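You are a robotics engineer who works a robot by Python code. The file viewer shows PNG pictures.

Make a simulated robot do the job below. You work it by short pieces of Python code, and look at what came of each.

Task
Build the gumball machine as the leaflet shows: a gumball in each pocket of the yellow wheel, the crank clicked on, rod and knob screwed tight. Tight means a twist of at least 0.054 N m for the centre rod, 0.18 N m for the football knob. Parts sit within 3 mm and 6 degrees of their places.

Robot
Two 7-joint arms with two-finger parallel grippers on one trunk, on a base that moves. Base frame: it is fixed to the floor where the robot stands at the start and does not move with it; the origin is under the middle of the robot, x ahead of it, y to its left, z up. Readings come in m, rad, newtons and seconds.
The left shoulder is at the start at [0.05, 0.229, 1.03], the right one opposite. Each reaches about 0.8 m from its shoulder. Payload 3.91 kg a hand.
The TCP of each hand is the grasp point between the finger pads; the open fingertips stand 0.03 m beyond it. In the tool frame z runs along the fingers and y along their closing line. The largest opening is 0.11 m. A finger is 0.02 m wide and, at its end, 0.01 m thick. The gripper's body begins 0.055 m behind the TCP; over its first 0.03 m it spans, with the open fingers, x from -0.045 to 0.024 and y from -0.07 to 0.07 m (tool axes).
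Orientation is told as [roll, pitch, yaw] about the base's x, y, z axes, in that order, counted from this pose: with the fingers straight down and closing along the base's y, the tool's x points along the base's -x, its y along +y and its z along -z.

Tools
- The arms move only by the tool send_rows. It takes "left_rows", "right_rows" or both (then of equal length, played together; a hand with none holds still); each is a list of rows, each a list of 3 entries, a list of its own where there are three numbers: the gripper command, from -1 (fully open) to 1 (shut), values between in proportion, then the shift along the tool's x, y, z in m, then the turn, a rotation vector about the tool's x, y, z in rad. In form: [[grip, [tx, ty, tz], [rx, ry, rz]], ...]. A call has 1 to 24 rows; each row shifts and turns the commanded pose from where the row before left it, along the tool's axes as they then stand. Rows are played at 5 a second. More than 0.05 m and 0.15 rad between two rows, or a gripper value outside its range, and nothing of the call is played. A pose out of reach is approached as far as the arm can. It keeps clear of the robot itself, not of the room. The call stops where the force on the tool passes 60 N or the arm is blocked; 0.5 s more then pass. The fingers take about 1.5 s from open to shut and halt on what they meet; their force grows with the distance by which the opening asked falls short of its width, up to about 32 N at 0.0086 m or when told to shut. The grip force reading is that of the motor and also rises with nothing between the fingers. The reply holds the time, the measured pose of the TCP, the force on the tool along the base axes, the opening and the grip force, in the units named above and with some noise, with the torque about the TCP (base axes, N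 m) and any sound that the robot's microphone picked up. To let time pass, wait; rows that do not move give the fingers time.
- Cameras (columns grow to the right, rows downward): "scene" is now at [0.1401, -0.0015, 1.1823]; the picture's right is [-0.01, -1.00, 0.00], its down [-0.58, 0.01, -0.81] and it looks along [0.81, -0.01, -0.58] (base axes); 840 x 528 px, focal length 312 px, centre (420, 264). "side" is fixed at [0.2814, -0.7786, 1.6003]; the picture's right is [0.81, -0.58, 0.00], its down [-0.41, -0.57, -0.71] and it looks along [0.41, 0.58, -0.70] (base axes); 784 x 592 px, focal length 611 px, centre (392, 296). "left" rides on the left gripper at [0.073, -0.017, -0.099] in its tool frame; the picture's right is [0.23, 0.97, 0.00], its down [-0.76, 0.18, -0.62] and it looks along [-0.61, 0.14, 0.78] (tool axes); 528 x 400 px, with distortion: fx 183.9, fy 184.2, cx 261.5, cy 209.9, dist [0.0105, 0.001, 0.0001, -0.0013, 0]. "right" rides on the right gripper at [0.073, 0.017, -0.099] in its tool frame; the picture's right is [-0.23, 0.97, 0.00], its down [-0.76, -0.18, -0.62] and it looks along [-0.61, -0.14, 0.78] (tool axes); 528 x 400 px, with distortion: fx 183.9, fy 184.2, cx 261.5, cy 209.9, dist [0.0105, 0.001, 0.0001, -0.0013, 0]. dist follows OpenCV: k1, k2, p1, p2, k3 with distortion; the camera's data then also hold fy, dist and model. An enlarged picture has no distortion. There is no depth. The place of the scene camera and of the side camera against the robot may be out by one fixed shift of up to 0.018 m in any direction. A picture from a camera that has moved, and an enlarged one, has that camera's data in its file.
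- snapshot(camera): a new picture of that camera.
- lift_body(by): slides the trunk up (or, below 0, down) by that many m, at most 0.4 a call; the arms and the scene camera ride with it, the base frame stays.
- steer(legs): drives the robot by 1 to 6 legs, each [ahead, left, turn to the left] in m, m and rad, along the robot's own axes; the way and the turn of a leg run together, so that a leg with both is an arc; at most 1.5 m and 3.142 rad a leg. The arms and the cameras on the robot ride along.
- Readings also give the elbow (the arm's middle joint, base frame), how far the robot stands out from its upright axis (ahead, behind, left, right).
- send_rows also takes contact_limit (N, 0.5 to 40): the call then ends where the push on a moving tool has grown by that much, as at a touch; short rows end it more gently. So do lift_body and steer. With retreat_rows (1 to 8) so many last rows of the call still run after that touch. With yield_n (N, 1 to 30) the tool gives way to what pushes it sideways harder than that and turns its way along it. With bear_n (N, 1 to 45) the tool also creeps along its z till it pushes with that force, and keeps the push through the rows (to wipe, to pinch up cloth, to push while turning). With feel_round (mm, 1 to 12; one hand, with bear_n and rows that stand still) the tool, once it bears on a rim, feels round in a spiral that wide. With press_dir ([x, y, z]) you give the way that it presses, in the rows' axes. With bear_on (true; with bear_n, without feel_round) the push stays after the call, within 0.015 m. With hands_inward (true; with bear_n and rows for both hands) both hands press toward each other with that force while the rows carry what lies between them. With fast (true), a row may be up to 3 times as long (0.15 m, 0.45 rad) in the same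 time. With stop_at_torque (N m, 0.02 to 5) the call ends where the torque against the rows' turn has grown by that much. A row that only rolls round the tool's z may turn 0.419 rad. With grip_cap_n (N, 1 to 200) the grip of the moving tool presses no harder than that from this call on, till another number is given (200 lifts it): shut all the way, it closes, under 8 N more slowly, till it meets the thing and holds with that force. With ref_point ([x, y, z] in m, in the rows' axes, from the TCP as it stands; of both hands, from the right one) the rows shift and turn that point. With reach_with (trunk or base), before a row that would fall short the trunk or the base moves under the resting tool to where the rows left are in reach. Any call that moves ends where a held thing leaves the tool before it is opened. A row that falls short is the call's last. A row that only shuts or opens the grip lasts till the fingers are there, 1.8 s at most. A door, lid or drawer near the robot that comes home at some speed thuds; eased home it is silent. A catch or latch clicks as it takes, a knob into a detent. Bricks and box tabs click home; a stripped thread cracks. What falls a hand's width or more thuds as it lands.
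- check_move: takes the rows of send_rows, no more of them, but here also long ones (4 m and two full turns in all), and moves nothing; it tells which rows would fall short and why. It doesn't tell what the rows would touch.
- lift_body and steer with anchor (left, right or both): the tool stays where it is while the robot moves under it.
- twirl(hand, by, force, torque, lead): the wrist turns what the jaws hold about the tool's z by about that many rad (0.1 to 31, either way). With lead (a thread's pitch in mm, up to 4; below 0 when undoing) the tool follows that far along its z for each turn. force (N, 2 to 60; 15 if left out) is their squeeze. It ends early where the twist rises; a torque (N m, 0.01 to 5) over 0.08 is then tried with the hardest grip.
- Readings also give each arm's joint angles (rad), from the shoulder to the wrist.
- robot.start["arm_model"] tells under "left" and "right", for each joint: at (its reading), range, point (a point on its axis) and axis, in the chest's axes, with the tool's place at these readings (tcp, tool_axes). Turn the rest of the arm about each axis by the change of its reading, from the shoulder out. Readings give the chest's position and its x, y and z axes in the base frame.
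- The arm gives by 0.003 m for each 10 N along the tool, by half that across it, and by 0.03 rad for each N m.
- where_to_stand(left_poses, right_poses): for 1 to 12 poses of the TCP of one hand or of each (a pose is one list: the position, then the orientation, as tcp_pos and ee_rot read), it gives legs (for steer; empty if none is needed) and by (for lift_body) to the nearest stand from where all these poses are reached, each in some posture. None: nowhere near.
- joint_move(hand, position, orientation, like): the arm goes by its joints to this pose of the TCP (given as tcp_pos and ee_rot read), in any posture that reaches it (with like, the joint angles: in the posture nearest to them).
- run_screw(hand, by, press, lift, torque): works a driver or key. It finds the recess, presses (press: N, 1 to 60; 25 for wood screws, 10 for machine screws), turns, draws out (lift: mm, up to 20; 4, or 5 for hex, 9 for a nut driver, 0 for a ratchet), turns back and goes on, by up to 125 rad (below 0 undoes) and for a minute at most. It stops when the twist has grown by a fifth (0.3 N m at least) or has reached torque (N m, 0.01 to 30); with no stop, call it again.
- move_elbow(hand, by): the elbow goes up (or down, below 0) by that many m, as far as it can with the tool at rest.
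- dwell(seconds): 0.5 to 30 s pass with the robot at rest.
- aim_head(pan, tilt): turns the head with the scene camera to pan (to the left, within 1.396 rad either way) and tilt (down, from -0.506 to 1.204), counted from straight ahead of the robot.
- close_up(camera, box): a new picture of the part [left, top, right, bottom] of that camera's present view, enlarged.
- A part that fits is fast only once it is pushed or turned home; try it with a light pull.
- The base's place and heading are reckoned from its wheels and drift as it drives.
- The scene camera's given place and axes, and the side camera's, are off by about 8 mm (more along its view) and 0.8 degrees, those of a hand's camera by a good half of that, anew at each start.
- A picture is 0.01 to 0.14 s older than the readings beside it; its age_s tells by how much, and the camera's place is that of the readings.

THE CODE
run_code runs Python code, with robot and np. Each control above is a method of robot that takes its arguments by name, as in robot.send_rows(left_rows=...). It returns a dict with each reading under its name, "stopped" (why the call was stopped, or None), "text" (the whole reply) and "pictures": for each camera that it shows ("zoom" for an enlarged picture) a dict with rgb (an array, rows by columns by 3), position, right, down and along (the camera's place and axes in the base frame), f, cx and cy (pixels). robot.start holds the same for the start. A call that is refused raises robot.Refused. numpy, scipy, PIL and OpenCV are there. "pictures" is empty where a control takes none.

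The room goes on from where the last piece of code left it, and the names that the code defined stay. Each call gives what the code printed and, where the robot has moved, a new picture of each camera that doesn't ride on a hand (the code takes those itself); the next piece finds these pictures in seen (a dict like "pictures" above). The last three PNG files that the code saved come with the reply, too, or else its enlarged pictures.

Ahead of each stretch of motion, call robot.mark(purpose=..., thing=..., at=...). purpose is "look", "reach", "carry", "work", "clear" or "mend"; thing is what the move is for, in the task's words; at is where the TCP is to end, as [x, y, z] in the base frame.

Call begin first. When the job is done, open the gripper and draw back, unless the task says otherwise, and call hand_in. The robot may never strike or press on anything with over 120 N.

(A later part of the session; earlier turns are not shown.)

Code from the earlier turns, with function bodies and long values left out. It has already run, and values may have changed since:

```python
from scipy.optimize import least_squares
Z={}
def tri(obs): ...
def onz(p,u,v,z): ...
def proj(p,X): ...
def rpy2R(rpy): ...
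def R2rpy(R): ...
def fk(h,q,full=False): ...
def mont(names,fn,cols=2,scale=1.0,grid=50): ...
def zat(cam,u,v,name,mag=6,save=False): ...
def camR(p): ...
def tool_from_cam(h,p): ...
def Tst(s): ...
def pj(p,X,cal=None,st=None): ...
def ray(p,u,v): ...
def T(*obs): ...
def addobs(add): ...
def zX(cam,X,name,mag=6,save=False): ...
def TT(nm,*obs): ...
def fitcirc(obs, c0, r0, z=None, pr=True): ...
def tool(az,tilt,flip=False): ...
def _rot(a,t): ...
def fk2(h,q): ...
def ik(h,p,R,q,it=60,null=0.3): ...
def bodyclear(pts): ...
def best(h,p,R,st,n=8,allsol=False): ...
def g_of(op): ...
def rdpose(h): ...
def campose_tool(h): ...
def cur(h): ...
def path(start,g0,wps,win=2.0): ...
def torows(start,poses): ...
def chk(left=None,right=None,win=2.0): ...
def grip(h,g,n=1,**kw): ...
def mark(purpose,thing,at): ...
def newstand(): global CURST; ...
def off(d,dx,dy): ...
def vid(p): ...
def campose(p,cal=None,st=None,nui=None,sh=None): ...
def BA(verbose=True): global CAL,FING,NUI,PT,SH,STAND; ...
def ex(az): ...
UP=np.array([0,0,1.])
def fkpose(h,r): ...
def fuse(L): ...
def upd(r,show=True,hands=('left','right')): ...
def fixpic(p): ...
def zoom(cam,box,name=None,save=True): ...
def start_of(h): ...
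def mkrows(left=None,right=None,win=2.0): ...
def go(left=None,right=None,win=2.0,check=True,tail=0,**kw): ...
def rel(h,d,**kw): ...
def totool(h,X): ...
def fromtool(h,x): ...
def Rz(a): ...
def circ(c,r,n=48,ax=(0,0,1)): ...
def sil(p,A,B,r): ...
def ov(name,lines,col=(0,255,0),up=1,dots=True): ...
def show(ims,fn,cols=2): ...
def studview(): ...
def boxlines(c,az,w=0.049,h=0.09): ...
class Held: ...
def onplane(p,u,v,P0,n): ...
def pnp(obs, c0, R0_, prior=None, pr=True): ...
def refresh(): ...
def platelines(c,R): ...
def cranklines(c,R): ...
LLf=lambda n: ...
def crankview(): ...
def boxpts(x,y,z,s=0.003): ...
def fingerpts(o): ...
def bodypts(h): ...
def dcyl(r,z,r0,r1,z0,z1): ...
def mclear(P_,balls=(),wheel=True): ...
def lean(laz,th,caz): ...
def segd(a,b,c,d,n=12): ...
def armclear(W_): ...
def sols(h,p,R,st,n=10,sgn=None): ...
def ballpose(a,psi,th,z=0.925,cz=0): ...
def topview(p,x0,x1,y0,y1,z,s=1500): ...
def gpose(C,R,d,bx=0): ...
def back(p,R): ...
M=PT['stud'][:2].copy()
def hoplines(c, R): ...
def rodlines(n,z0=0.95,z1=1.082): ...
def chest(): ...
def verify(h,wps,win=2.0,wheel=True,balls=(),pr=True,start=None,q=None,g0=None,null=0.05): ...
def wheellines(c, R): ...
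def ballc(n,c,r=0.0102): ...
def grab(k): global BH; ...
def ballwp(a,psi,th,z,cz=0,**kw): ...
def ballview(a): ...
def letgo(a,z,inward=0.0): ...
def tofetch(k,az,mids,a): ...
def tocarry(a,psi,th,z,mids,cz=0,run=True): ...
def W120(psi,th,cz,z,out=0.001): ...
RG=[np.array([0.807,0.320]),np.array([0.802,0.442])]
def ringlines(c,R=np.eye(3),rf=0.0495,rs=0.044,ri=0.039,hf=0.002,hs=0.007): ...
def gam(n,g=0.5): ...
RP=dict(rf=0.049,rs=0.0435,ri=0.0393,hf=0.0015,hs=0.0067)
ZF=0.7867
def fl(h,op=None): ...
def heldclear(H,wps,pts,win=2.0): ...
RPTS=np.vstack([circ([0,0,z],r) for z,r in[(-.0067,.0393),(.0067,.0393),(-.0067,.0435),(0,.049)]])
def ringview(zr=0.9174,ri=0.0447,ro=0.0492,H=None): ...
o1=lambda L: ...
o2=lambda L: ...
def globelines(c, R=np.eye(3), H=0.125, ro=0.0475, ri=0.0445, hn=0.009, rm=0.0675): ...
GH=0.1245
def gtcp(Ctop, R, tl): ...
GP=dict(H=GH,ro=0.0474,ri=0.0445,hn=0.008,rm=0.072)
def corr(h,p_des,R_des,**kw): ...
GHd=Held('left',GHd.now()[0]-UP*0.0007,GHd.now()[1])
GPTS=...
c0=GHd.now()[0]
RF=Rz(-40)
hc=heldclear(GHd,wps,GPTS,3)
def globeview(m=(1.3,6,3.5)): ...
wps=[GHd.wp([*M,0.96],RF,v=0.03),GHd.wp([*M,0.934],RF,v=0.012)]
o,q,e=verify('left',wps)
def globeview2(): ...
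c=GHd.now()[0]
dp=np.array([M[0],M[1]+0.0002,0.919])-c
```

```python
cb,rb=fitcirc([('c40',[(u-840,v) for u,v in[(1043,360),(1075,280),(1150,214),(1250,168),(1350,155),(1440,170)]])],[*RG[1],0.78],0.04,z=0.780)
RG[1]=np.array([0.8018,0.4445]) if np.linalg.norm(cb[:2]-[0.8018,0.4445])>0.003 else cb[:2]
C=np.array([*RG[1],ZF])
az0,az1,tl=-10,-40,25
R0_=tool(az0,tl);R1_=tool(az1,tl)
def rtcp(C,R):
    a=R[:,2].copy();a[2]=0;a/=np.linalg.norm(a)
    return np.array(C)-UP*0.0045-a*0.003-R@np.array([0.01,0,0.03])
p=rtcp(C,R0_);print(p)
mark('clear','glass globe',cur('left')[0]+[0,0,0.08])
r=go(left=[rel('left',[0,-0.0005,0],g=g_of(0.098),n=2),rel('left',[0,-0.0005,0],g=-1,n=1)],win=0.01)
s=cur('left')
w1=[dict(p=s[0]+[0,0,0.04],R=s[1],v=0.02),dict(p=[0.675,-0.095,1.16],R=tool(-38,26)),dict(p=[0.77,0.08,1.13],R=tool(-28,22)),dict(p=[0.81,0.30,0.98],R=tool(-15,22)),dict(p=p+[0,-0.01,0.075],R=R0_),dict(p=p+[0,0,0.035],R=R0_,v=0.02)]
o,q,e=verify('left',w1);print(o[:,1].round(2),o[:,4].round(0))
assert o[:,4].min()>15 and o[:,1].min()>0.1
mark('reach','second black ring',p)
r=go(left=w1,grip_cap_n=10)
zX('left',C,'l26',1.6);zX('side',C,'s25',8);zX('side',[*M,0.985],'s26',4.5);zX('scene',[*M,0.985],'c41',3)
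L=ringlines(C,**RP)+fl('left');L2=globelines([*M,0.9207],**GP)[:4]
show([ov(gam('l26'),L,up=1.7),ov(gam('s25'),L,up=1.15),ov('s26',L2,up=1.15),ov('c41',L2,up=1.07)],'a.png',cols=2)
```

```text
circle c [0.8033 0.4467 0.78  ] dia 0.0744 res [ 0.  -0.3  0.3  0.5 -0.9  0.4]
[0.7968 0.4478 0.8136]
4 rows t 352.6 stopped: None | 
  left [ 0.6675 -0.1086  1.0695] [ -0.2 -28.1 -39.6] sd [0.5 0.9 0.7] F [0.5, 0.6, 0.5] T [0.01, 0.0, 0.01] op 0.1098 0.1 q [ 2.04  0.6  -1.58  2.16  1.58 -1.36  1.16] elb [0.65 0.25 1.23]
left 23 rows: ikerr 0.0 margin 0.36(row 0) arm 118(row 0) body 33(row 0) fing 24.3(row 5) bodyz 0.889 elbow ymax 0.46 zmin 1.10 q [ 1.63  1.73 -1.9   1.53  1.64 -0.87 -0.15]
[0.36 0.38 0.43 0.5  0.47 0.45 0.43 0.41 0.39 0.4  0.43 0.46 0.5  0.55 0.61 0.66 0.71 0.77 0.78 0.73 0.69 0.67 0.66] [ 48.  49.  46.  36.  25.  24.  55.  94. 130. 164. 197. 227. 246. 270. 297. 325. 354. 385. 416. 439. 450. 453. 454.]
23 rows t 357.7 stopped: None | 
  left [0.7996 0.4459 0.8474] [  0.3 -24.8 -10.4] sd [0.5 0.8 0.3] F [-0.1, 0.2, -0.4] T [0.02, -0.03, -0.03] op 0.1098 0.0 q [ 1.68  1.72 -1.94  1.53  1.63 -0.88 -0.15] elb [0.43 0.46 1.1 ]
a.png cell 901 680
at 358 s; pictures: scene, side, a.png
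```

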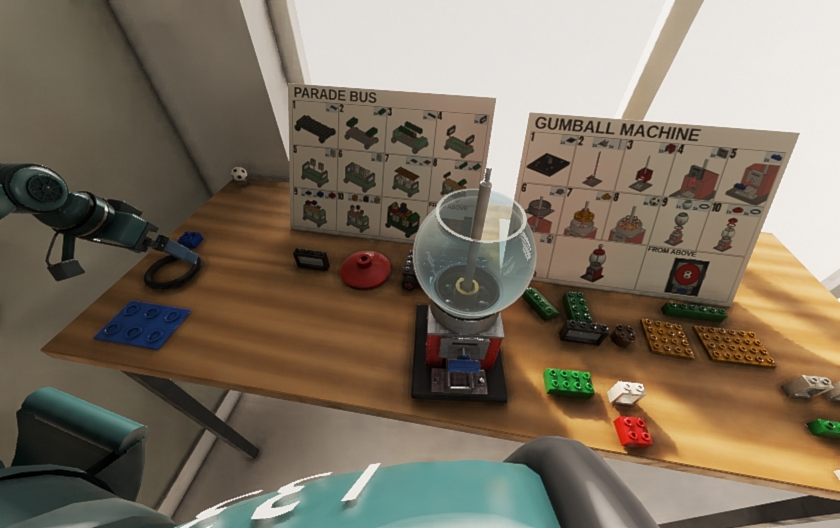

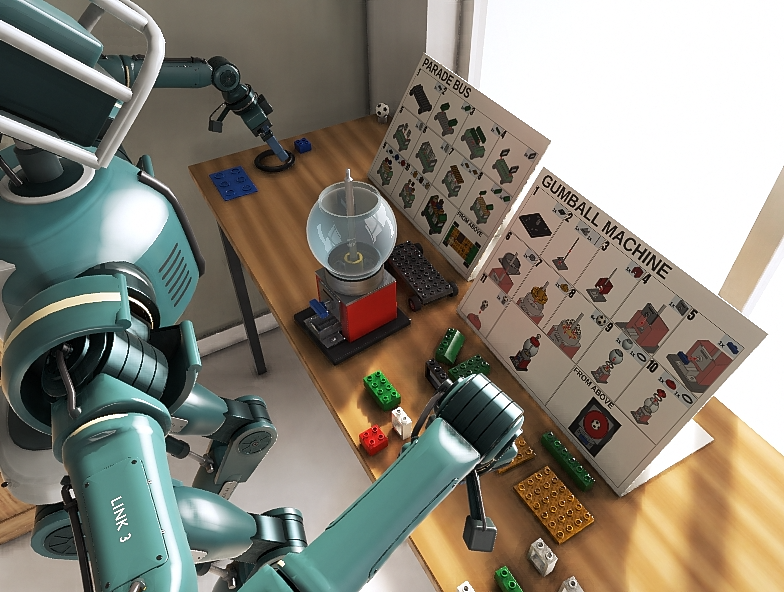

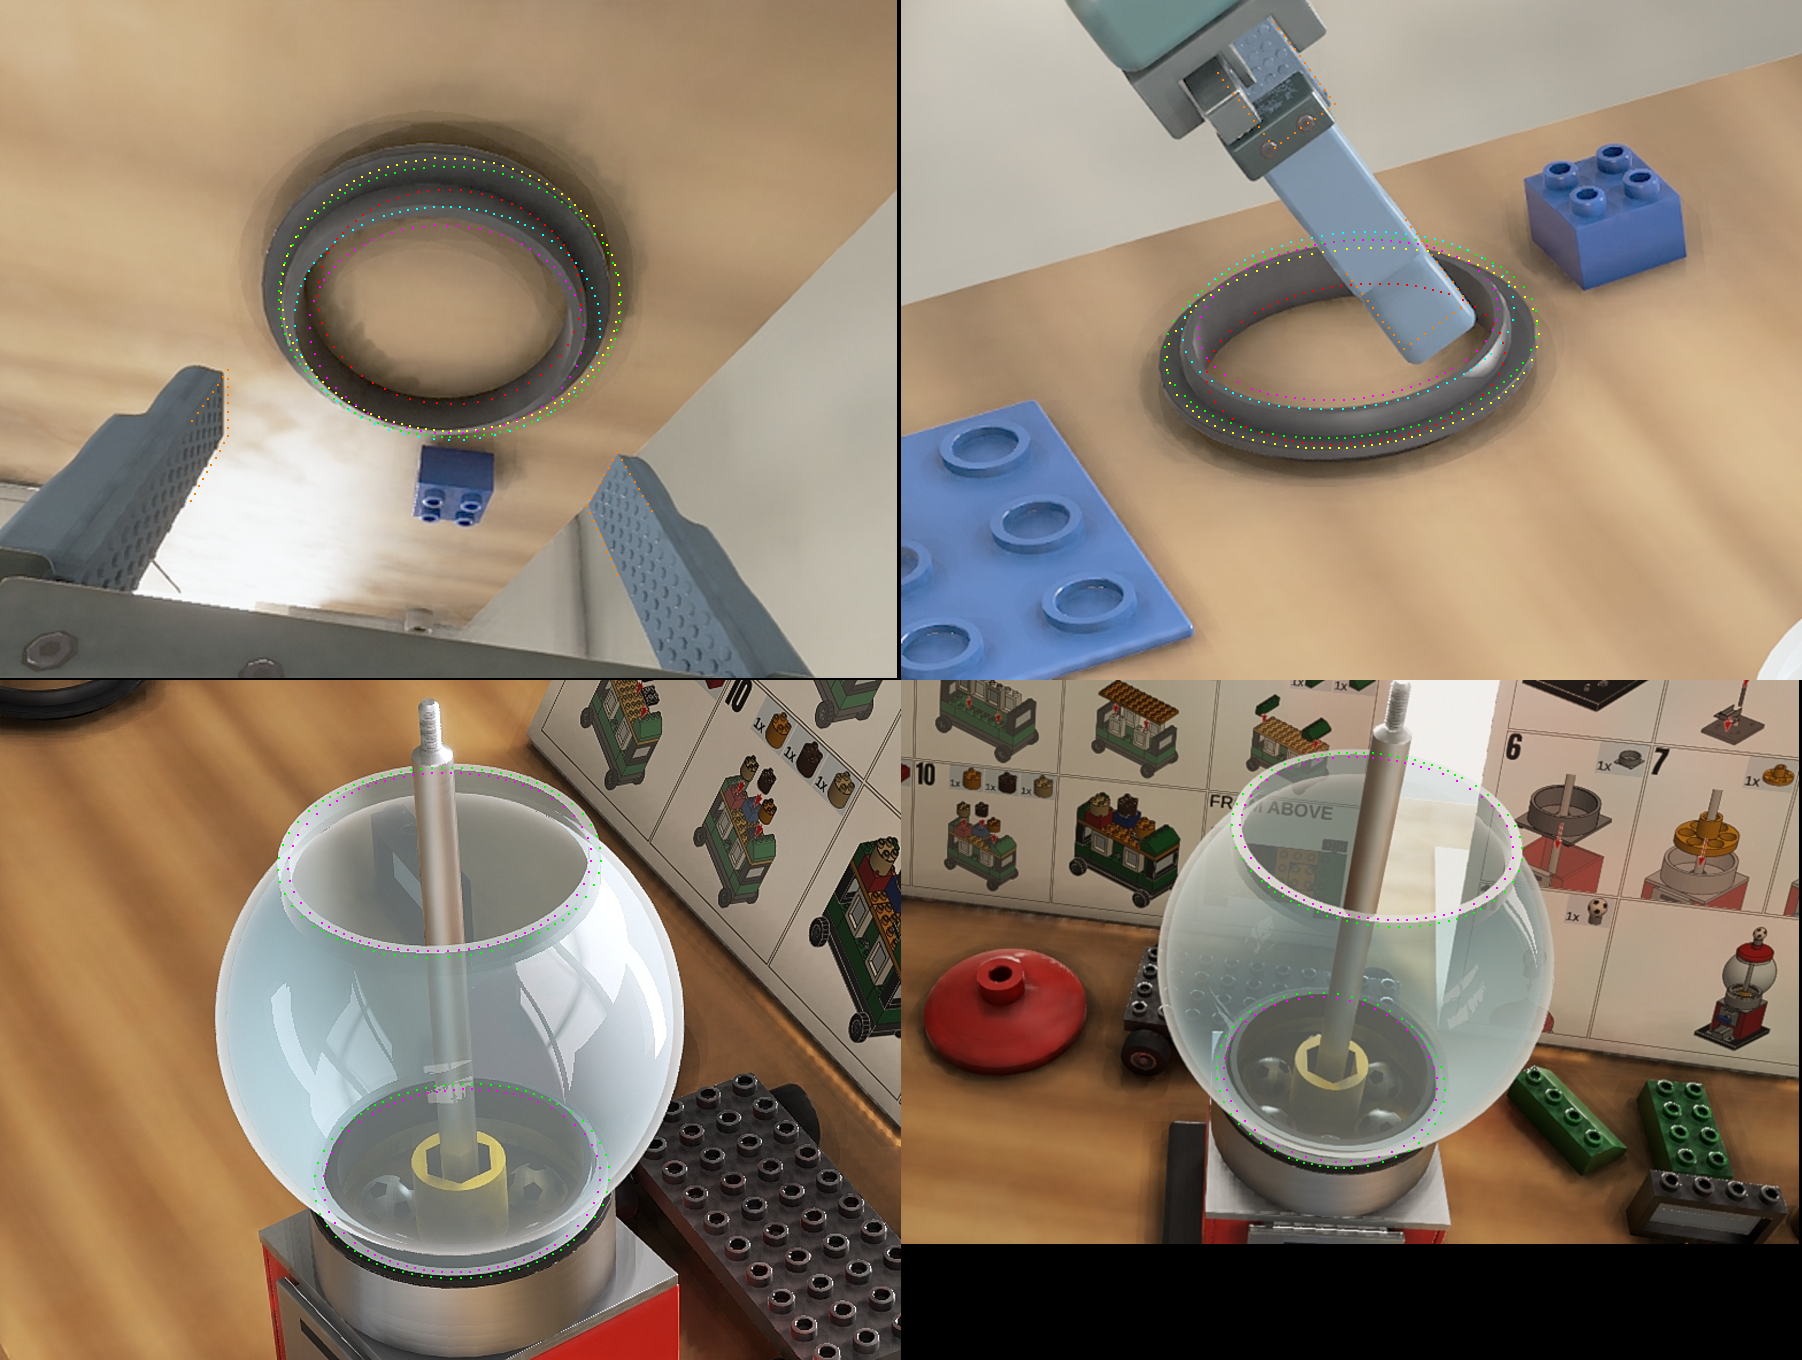

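```python
def fitc_fixed(obs,c0):
    # obs: (pic,up,(dx,dy),z,r,[(u,v)..])
    def res(x): return np.array([np.linalg.norm(onz(Z[a],(u-o[0])/up,(v-o[1])/up,z)[:2]-x)-r_ for a,up,o,z,r_,L in obs for u,v in L])
    s=least_squares(res,c0,x_scale=0.001);print(s.x,(res(s.x)*1000).round(1));return s.x
RG[1]=fitc_fixed([('l26',1.7,(0,0),0.7867,0.049,[(263,290),(609,295)]),('l26',1.7,(0,0),0.7852,0.049,[(440,143)]),('l26',1.7,(0,0),0.78,0.0393,[(432,398)]),('l26',1.7,(0,0),0.7934,0.0393,[(432,217)])],RG[1])
C=np.array([*RG[1],ZF]);L=ringlines(C,**RP)
show([ov(gam('l26'),L,up=1.7),ov(gam('s25'),L,up=1.15)],'a.png',cols=2)
```

```text
[0.801  0.4425] [ 0.2  0.2  0.3 -0.4 -0.8]
a.png cell 901 680
at 358 s; pictures: a.png
```

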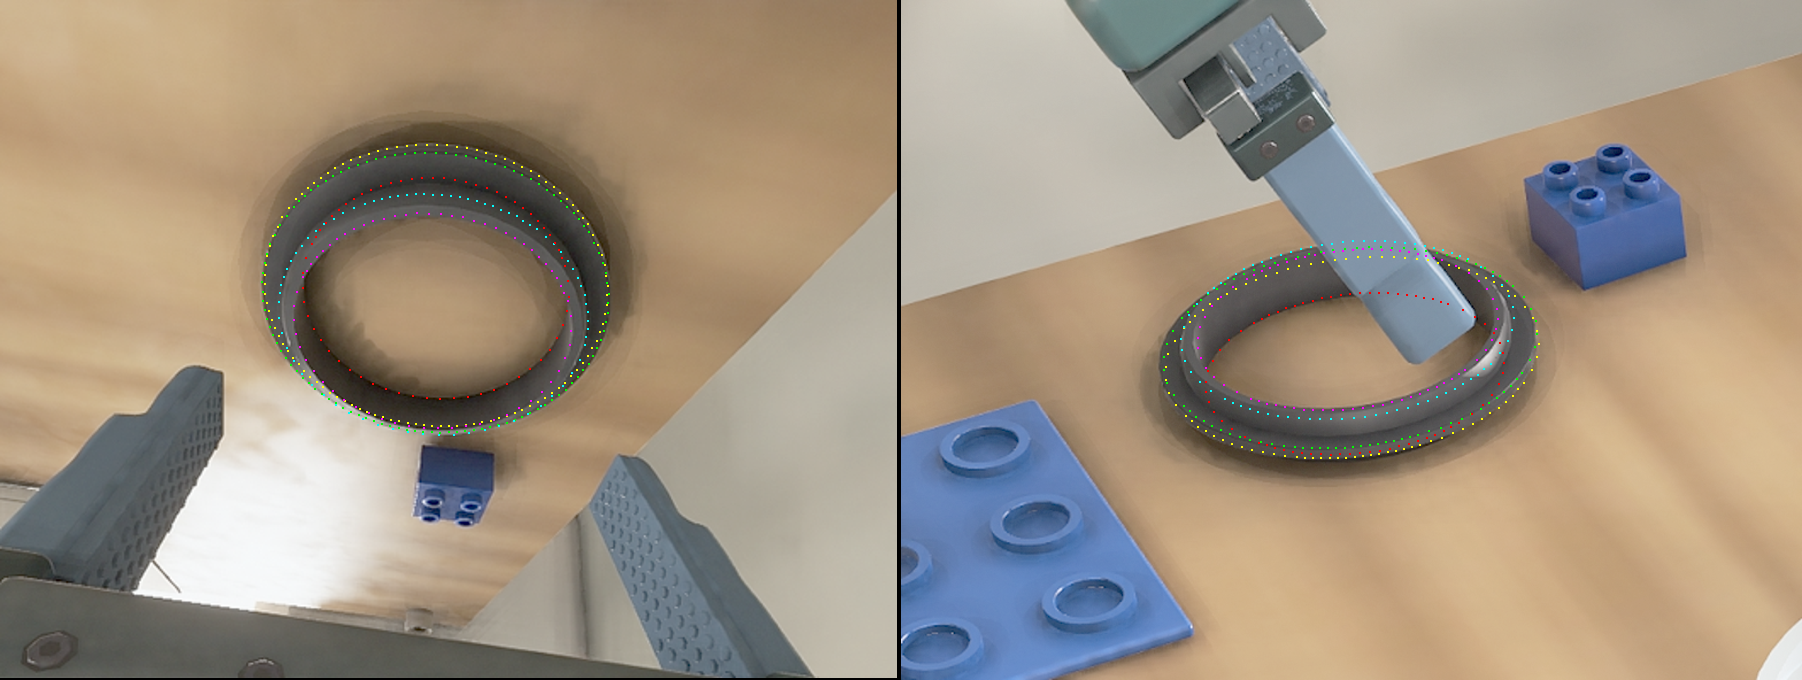

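```python
RG[1]=np.array([0.8007,0.4424]);C=np.array([*RG[1],ZF]);p=rtcp(C,R0_)+[0,0,0.0003]
r=go(left=[corr('left',p+[0,0,0.016],R0_,v=0.012),corr('left',p,R0_,v=0.005)],win=1,contact_limit=4)
p_,R_=cur('left');lc=[(p_+R_@np.array([0.01,s_*0.055,0.03])) for s_ in(1,-1)];print('low corners',np.round(lc,4),'ring in tool',(R_.T@(C-p_)*1000).round(1),'want',(R0_.T@(C-p)*1000).round(1))
if not r['stopped']:
    e_=p-p_;print(e_*1000)
    if np.linalg.norm(e_)>0.001: r=go(left=[rel('left',e_,g=g_of(0.104),n=1)],win=0.01)
    r=grip('left',1,n=1,grip_cap_n=10)
    p_,R_=cur('left');ct=R_.T@(C-p_);print(ct*1000);ct[1]=0
    RH=Held('left',p_+R_@ct,np.eye(3))
zX('left',C,'l28',1.8);zX('side',C,'s28',10)
L=ringlines(*RH.now(),**RP)+fl('left')
show([ov(gam('l28'),L,up=1.7),ov(gam('s28'),L,up=1.15)],'a.png',cols=2)
```

```text
6 rows t 359.5 stopped: None | 
  left [0.794  0.4457 0.8143] [ -0.4 -25.  -10. ] sd [0.5 0.5 0.5] F [0.7, 0.5, 0.0] T [-0.04, -0.01, 0.02] op 0.1098 0.2 q [ 1.63  1.7  -2.01  1.51  1.67 -0.76 -0.17] elb [0.43 0.46 1.1 ]
low corners [[0.8072 0.499  0.7825]
 [0.7878 0.3907 0.7832]] ring in tool [ 5.2 -1.8 28.1] want [ 5.5 -0.  27.5]
[ 0.2064 -2.1106 -0.3821]
2 rows t 360.2 stopped: None | 
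  left [0.7938 0.443  0.8156] [ -0.3 -25.5  -9.6] sd [0.3 0.7 0.3] F [0.0, 1.1, 0.1] T [-0.03, 0.01, 0.01] op 0.1039 0.0 q [ 1.63  1.71 -2.01  1.52  1.66 -0.75 -0.15] elb [0.43 0.45 1.1 ]
t 361.4 stopped: None | left_mean force: [0.39, 0.05, -0.28] | right_mean force: [0.08, -0.09, 0.03]
  left [0.7936 0.4426 0.815 ] [ -0.3 -25.4  -9.7] sd [0.5 0.8 0.8] F [-1.0, 0.3, 0.8] T [-0.01, -0.01, 0.02] op 0.095 8.3 q [ 1.62  1.71 -2.01  1.52  1.66 -0.75 -0.15] elb [0.43 0.45 1.1 ]
[ 5.7842  1.1425 28.5531]
a.png cell 901 680
at 361 s; pictures: scene, side, a.png
```

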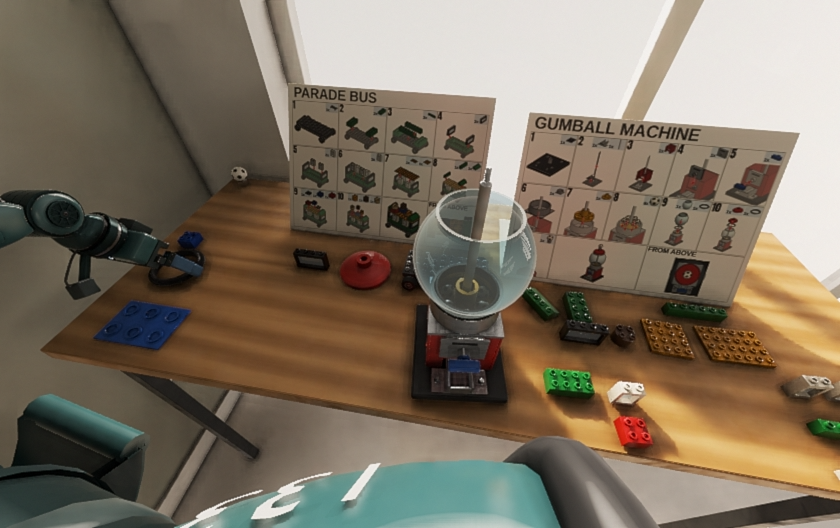

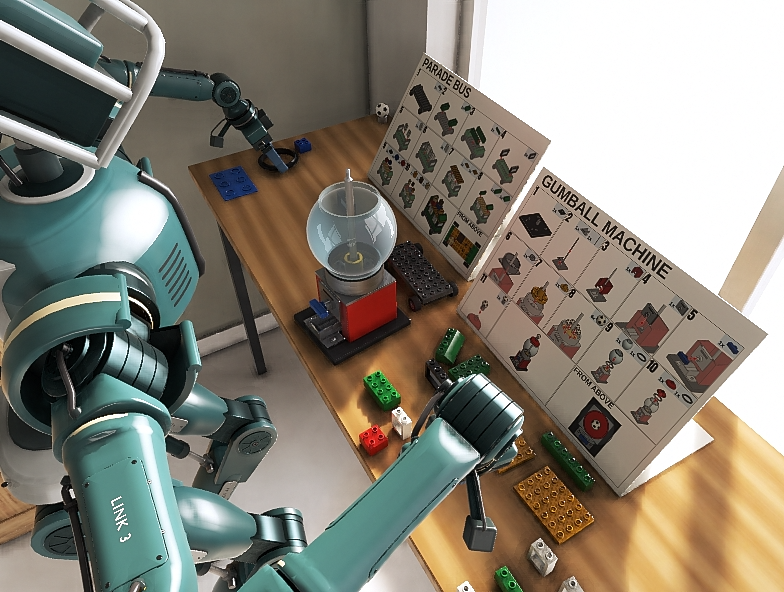

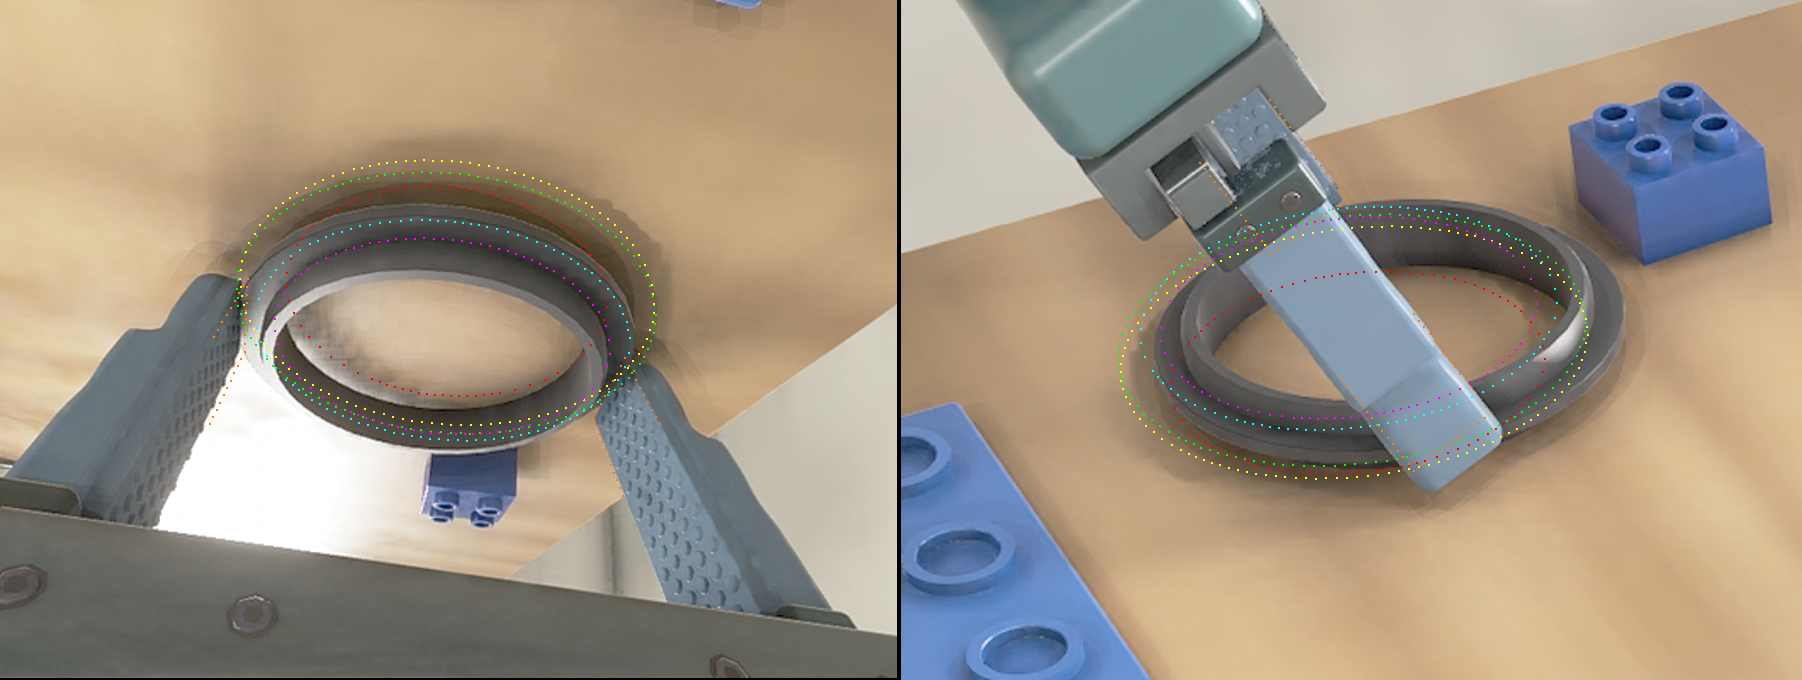

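```python
c2=fitc_fixed([('l28',1.7,(0,0),0.7867,0.049,[(244,315),(634,330)]),('l28',1.7,(0,0),0.7852,0.049,[(425,204)]),('l28',1.7,(0,0),0.78,0.0393,[(450,408)]),('l28',1.7,(0,0),0.7934,0.0393,[(425,279)]),
 ('s28',1.15,(901,0),0.7867,0.049,[(1154,345),(1626,315)]),('s28',1.15,(901,0),0.7852,0.049,[(1320,465)]),('s28',1.15,(901,0),0.78,0.0393,[(1430,263)])],RG[1])
C2=np.array([*c2,ZF]);L=ringlines(C2,**RP)+fl('left')
p_,R_=cur('left');print((R_.T@(C2-p_)*1000).round(1))
zX('left',p_+R_@np.array([0.004,0.047,0.03]),'l36',6);zX('left',p_+R_@np.array([0.004,-0.047,0.03]),'l37',6)
show([ov(gam('l28'),L,up=1.7),ov(gam('s28'),L,up=1.15),ov(gam('l37'),[],up=1.7),ov(gam('l36'),[],up=1.7)],'a.png',cols=2)
```

```text
[0.8094 0.4402] [-0.1 -0.1 -0.6 -0.9 -2.   1.3  0.   0.1 -1. ]
[-2.3  0.4 32.4]
a.png cell 901 680
at 361 s; pictures: a.png
```

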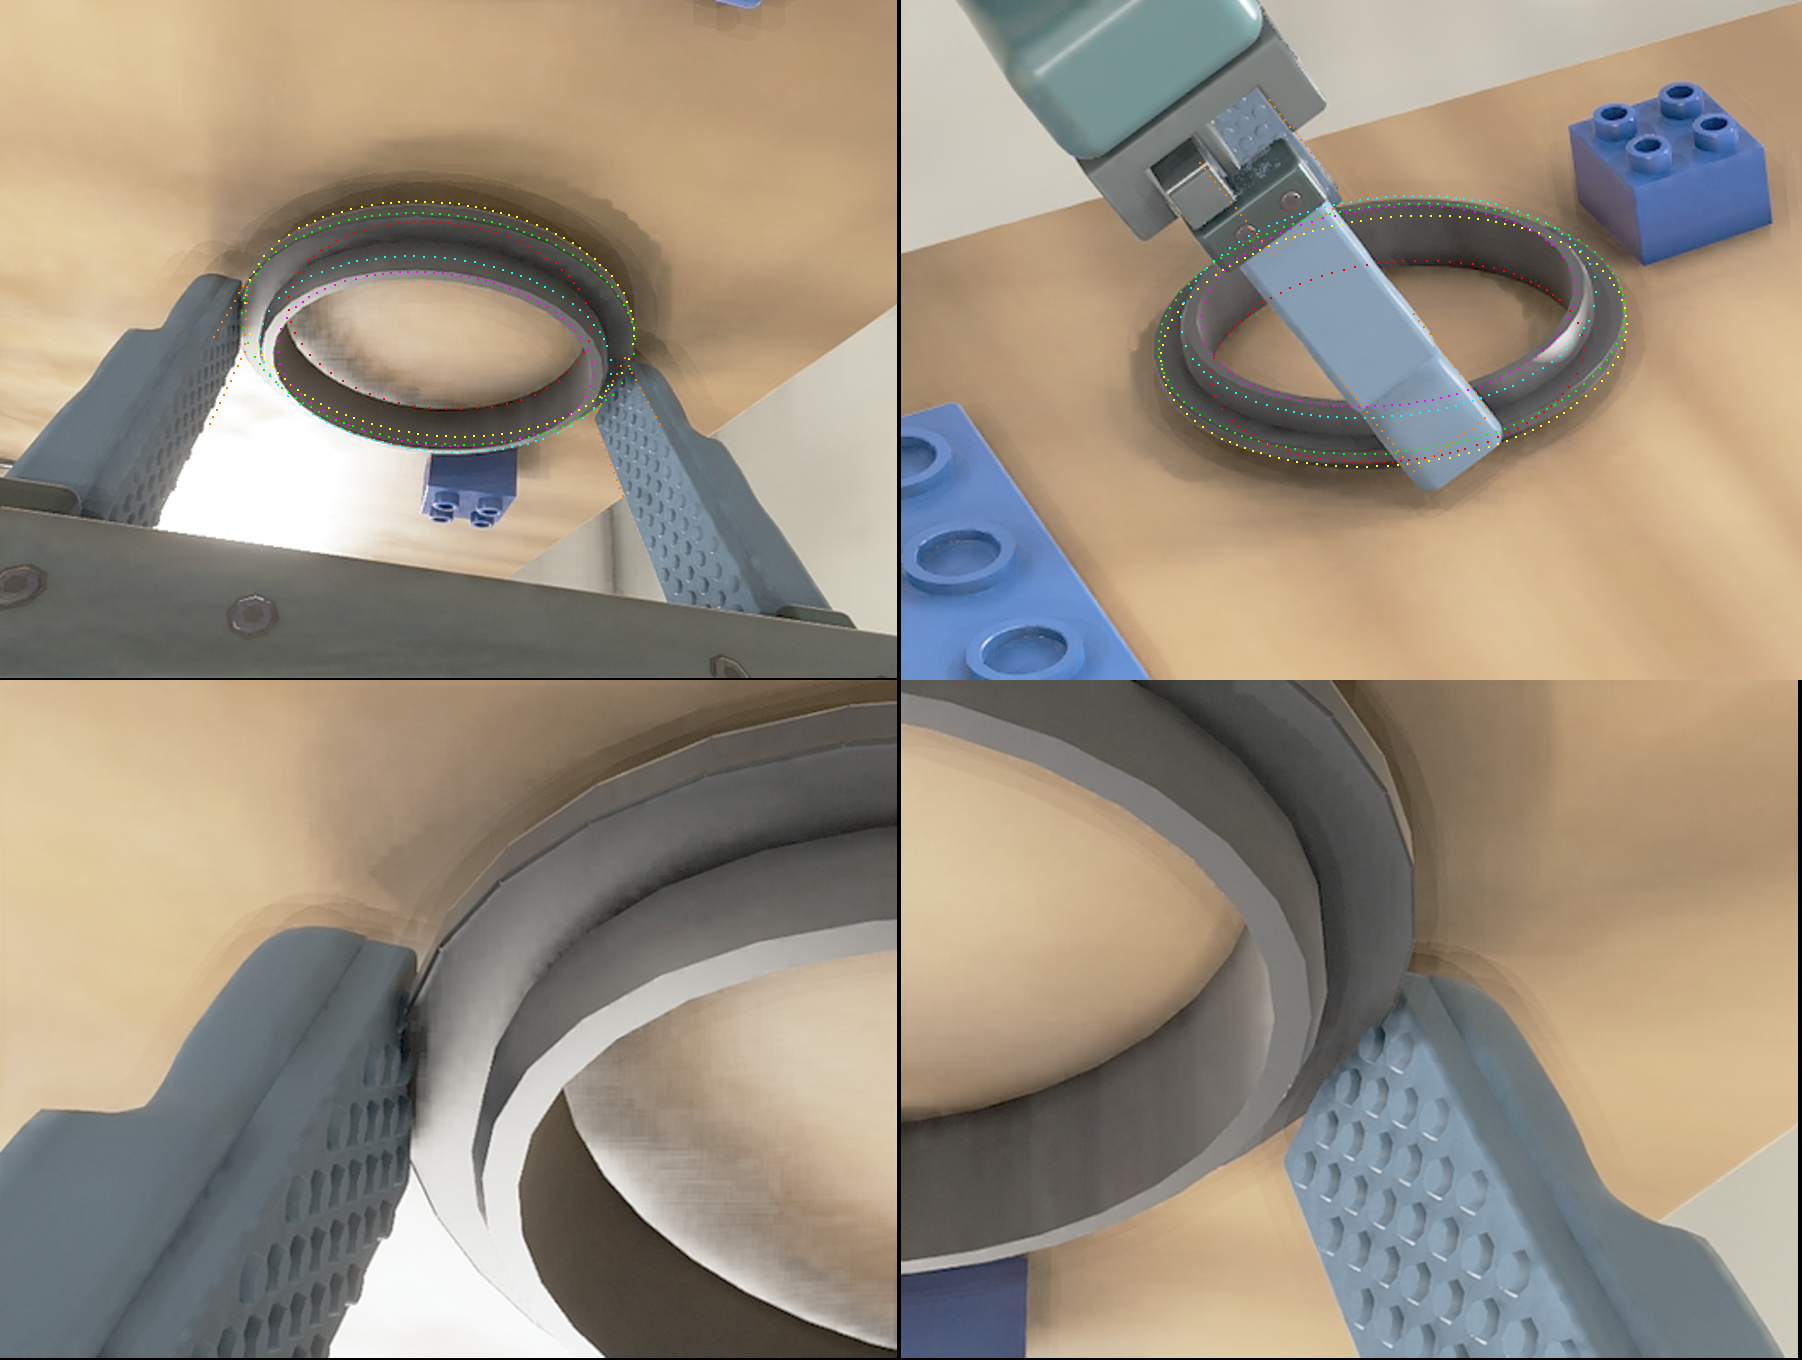

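```python
mark('mend','second black ring',cur('left')[0]+[0.009,-0.002,-0.002])
r=go(left=[rel('left',[0,0,0],g=g_of(0.10),n=1),rel('left',[0.006,-0.001,-0.001],g=g_of(0.108),n=1)],win=0.01)
zX('left',C2,'l28',1.8);zX('side',C2,'s28',10)
L=ringlines(C2,**RP)+fl('left')
show([ov(gam('l28'),L,up=1.7),ov(gam('s28'),L,up=1.15)],'a.png',cols=2)
```

```text
3 rows t 362.7 stopped: None | 
  left [0.8007 0.4418 0.8138] [ -0.3 -25.4  -9.7] sd [0.7 0.4 0.3] F [0.1, -0.5, -0.1] T [-0.01, -0.03, 0.01] op 0.1082 0.0 q [ 1.62  1.68 -2.01  1.5   1.67 -0.74 -0.15] elb [0.44 0.46 1.1 ]
a.png cell 901 680
at 363 s; pictures: scene, side, a.png
```

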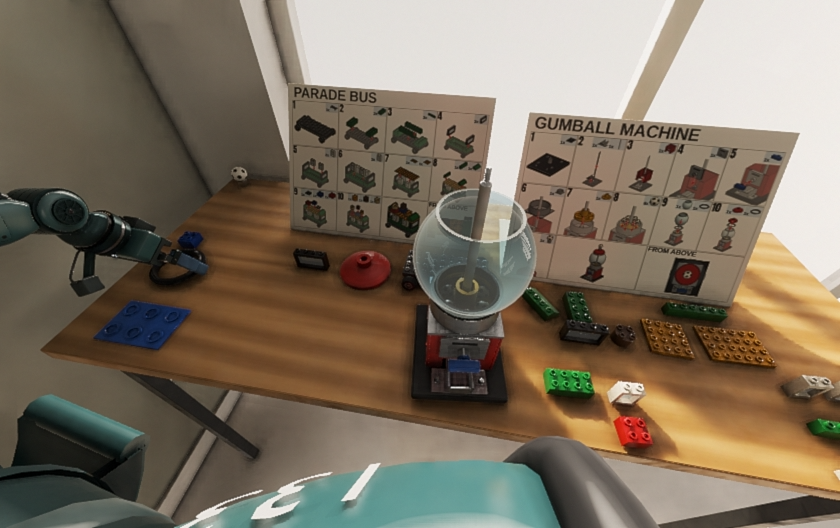

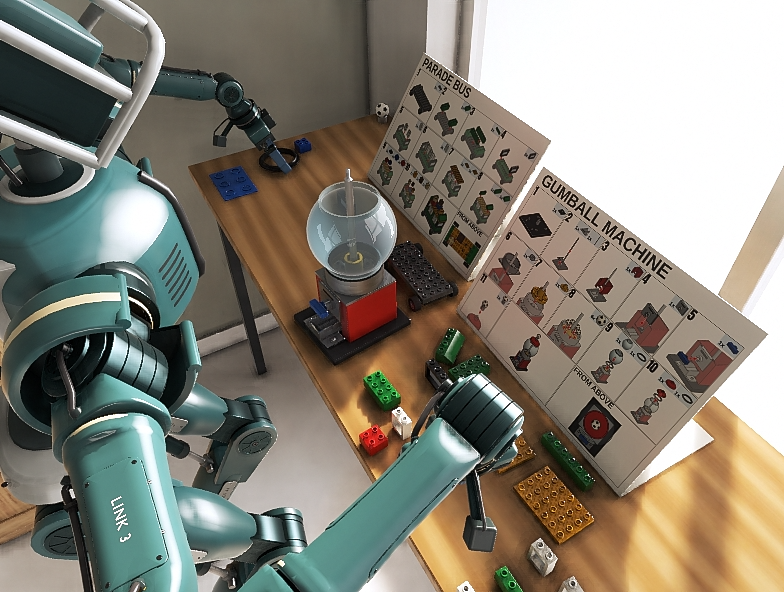

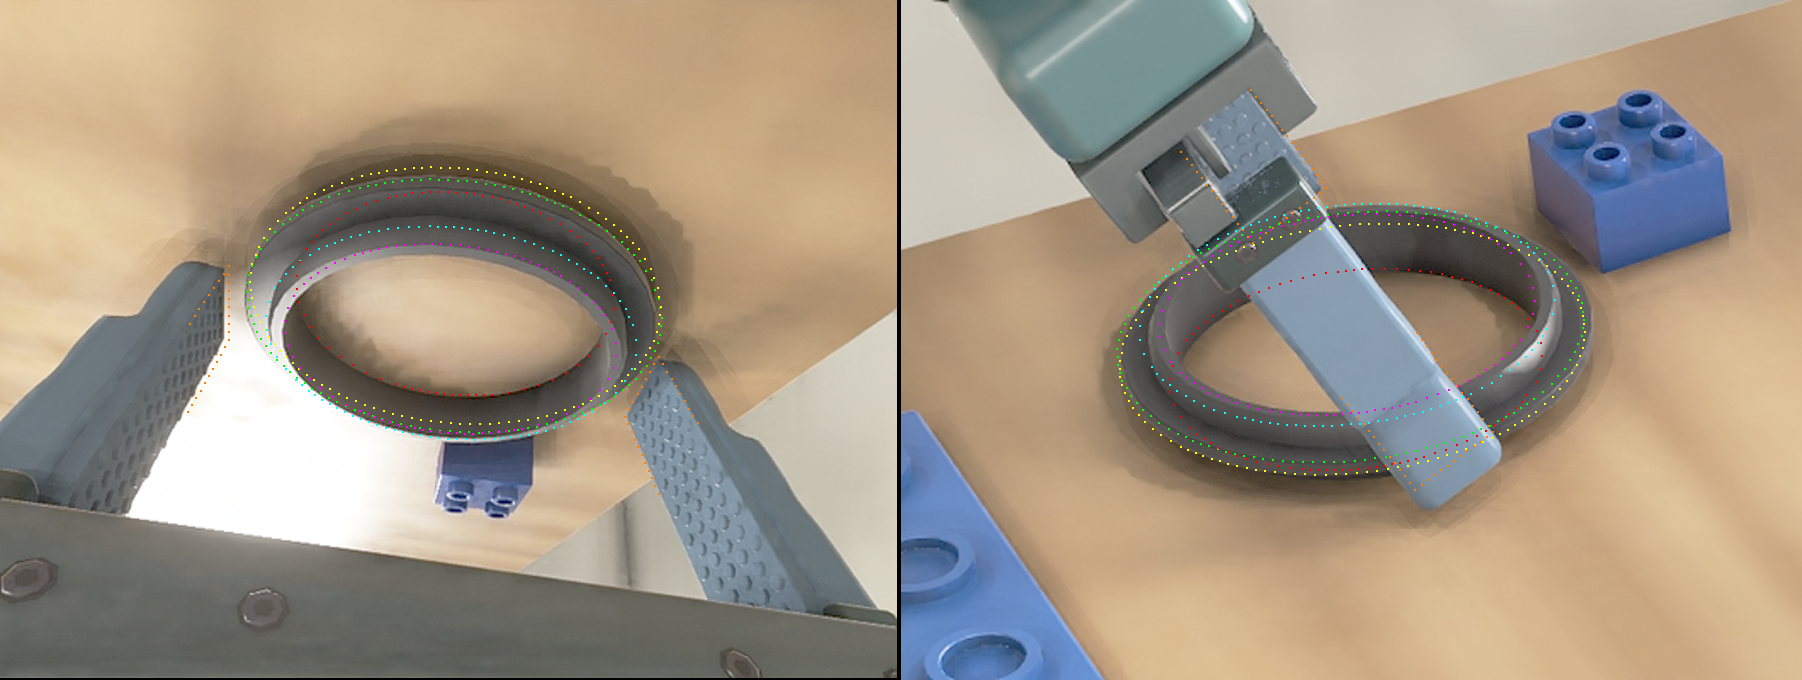

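```python
c2=fitc_fixed([('l28',1.7,(0,0),0.7867,0.049,[(245,295),(657,318)]),('l28',1.7,(0,0),0.7852,0.049,[(435,175)]),('l28',1.7,(0,0),0.78,0.0393,[(460,396)]),
 ('s28',1.15,(901,0),0.7867,0.049,[(1117,355),(1593,318)]),('s28',1.15,(901,0),0.7852,0.049,[(1300,476)]),('s28',1.15,(901,0),0.78,0.0393,[(1400,268)])],c2)
C2=np.array([*c2,ZF]);p_,R_=cur('left');print((R_.T@(C2-p_)*1000).round(1))
p=C2-R_@np.array([0.0064,0,0.0256]);print((p-p_)*1000,(p+R_@np.array([0.01,0,0.03]))[2])
r=go(left=[rel('left',p-p_,g=g_of(0.104),n=2)],win=0.01,contact_limit=3)
p_,R_=cur('left');print((R_.T@(C2-p_)*1000).round(1))
if not r['stopped']:
    r=grip('left',1,n=1,grip_cap_n=10)
    p_,R_=cur('left');ct=R_.T@(C2-p_);print(ct*1000);ct[1]=0
    RH=Held('left',p_+R_@ct,np.eye(3))
zX('left',C2,'l28',1.8);zX('side',C2,'s28',10)
L=ringlines(*RH.now(),**RP)+fl('left')
show([ov(gam('l28'),L,up=1.7),ov(gam('s28'),L,up=1.15)],'a.png',cols=2)
```

```text
[0.8102 0.4395] [ 0.4  0.1 -0.9 -0.3  1.4  0.8  0.6  0.4]
[ 2.8 -0.6 28.7]
[ 4.3811 -1.3214 -1.266 ] 0.781181730441408
3 rows t 363.7 stopped: None | 
  left [0.8037 0.441  0.8122] [ -0.3 -25.4  -9.6] sd [0.2 0.3 0.3] F [-0.6, 1.0, -0.2] T [0.03, 0.03, 0.01] op 0.1039 0.1 q [ 1.62  1.67 -2.01  1.49  1.67 -0.74 -0.15] elb [0.44 0.46 1.1 ]
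[ 4.9 -0.3 25.9]
t 364.7 stopped: None | left_mean force: [0.3, 0.14, 0.08] | right_mean force: [-0.03, -0.06, 0.04]
  left [0.8043 0.4401 0.8125] [ -0.3 -25.4  -9.6] sd [0.5 0.4 0.6] F [0.1, 0.2, 0.2] T [0.0, -0.01, 0.01] op 0.095 8.4 q [ 1.62  1.67 -2.01  1.49  1.67 -0.74 -0.14] elb [0.44 0.46 1.1 ]
[ 5.7323  0.4707 25.821 ]
a.png cell 901 680
at 365 s; pictures: scene, side, a.png
```

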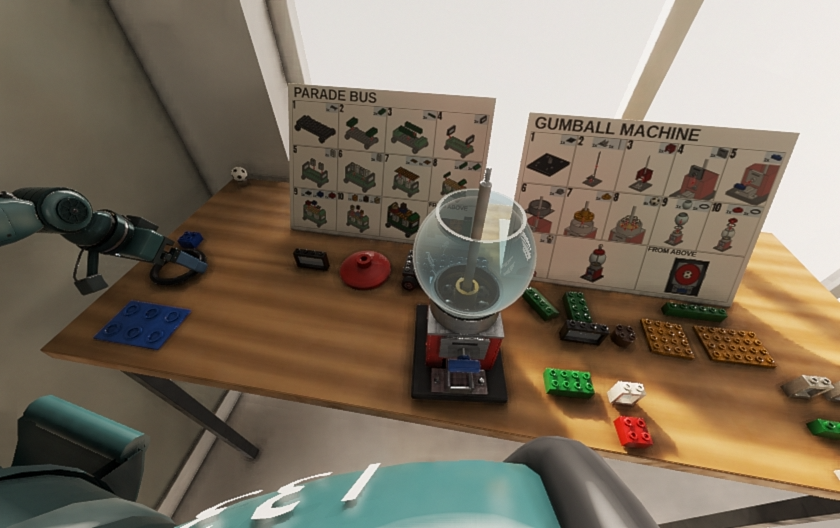

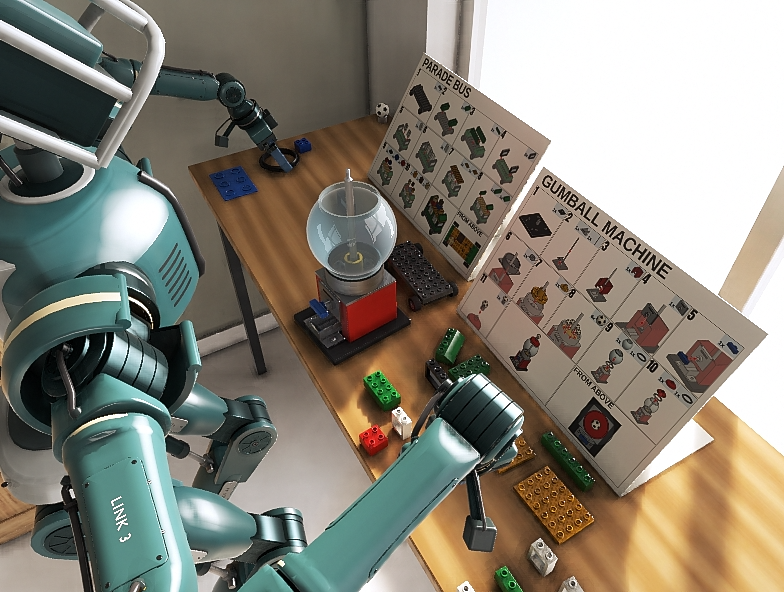

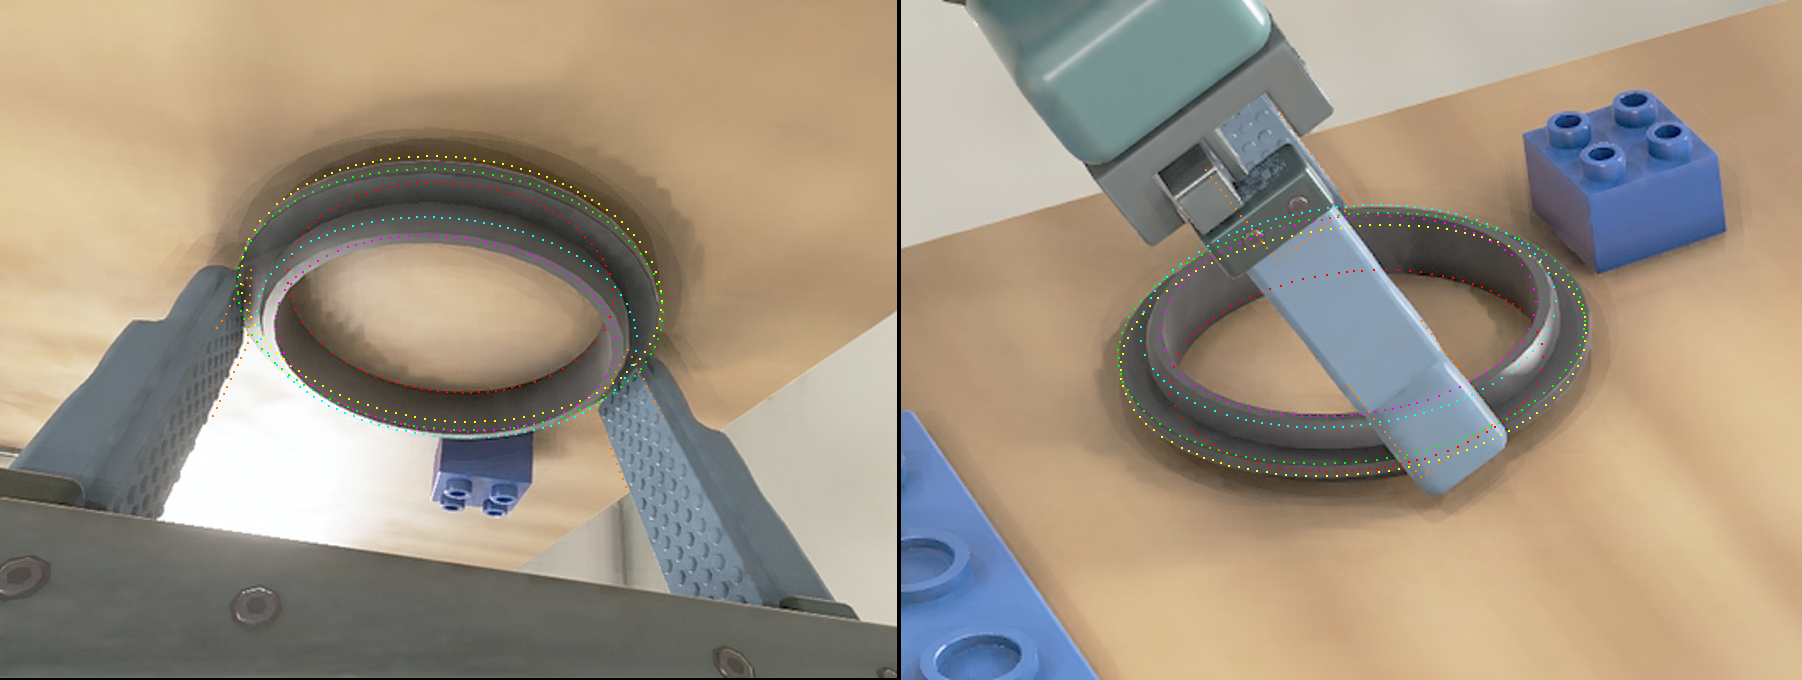

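```python
c0=RH.now()[0];RF=Rz(-30)
wps=[RH.wp(c0+[0,0,0.03],np.eye(3),v=0.015),RH.wp([0.815,0.32,0.95],Rz(-5)),RH.wp([0.775,0.06,1.125],Rz(-20)),RH.wp([*(M+[0.012,0.02]),1.13],RF,v=0.035),RH.wp([*M,1.122],RF,v=0.02),RH.wp([*M,1.063],RF,v=0.018)]
o,q,_=verify('left',wps);print(o[:,1].round(2),o[:,3].round(0));hc=heldclear(RH,wps,RPTS);print(hc.round(0))
assert hc.min()>14 and o[:,1].min()>0.1
mark('carry','second black ring',RH.wp([*M,1.0467],RF)['p'])
r=go(left=wps)
ringview(1.0452,0.0445,0.0474)
```

```text
left 26 rows: ikerr 0.0 margin 0.35(row 15) arm 129(row 25) body 45(row 25) fing 4.1(row 25) bodyz 0.856 elbow ymax 0.46 zmin 1.10 q [ 1.99  0.58 -1.47  2.09  1.65 -1.47  1.11]
[0.57 0.61 0.66 0.73 0.8  0.74 0.69 0.64 0.58 0.55 0.51 0.45 0.41 0.37 0.35 0.35 0.36 0.37 0.39 0.41 0.43 0.45 0.48 0.46 0.43 0.43] [453. 453. 447. 430. 406. 384. 364. 343. 322. 299. 268. 237. 210. 187. 166. 146. 127. 113. 108. 107. 102.  91.  76.  60.  49.  45.]
[471. 471. 465. 447. 421. 395. 369. 342. 313. 287. 264. 246. 216. 183. 151. 120.  87.  56.  30.  22.  27.  32.  33.  33.  33.  33.]
26 rows t 370.9 stopped: None | 
  left [ 0.6685 -0.1078  1.0886] [ -0.2 -25.4 -39.9] sd [0.6 0.8 0.9] F [-0.3, -1.0, -0.3] T [0.0, -0.02, 0.01] op 0.095 8.4 q [ 2.07  0.59 -1.56  2.1   1.69 -1.4   1.1 ] elb [0.65 0.24 1.24]
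[ 0.673  -0.1117  1.0628] off [0.  1.4] axis [-0.1 -0.  57.3]
a.png cell 901 680
at 371 s; pictures: scene, side, a.png
```

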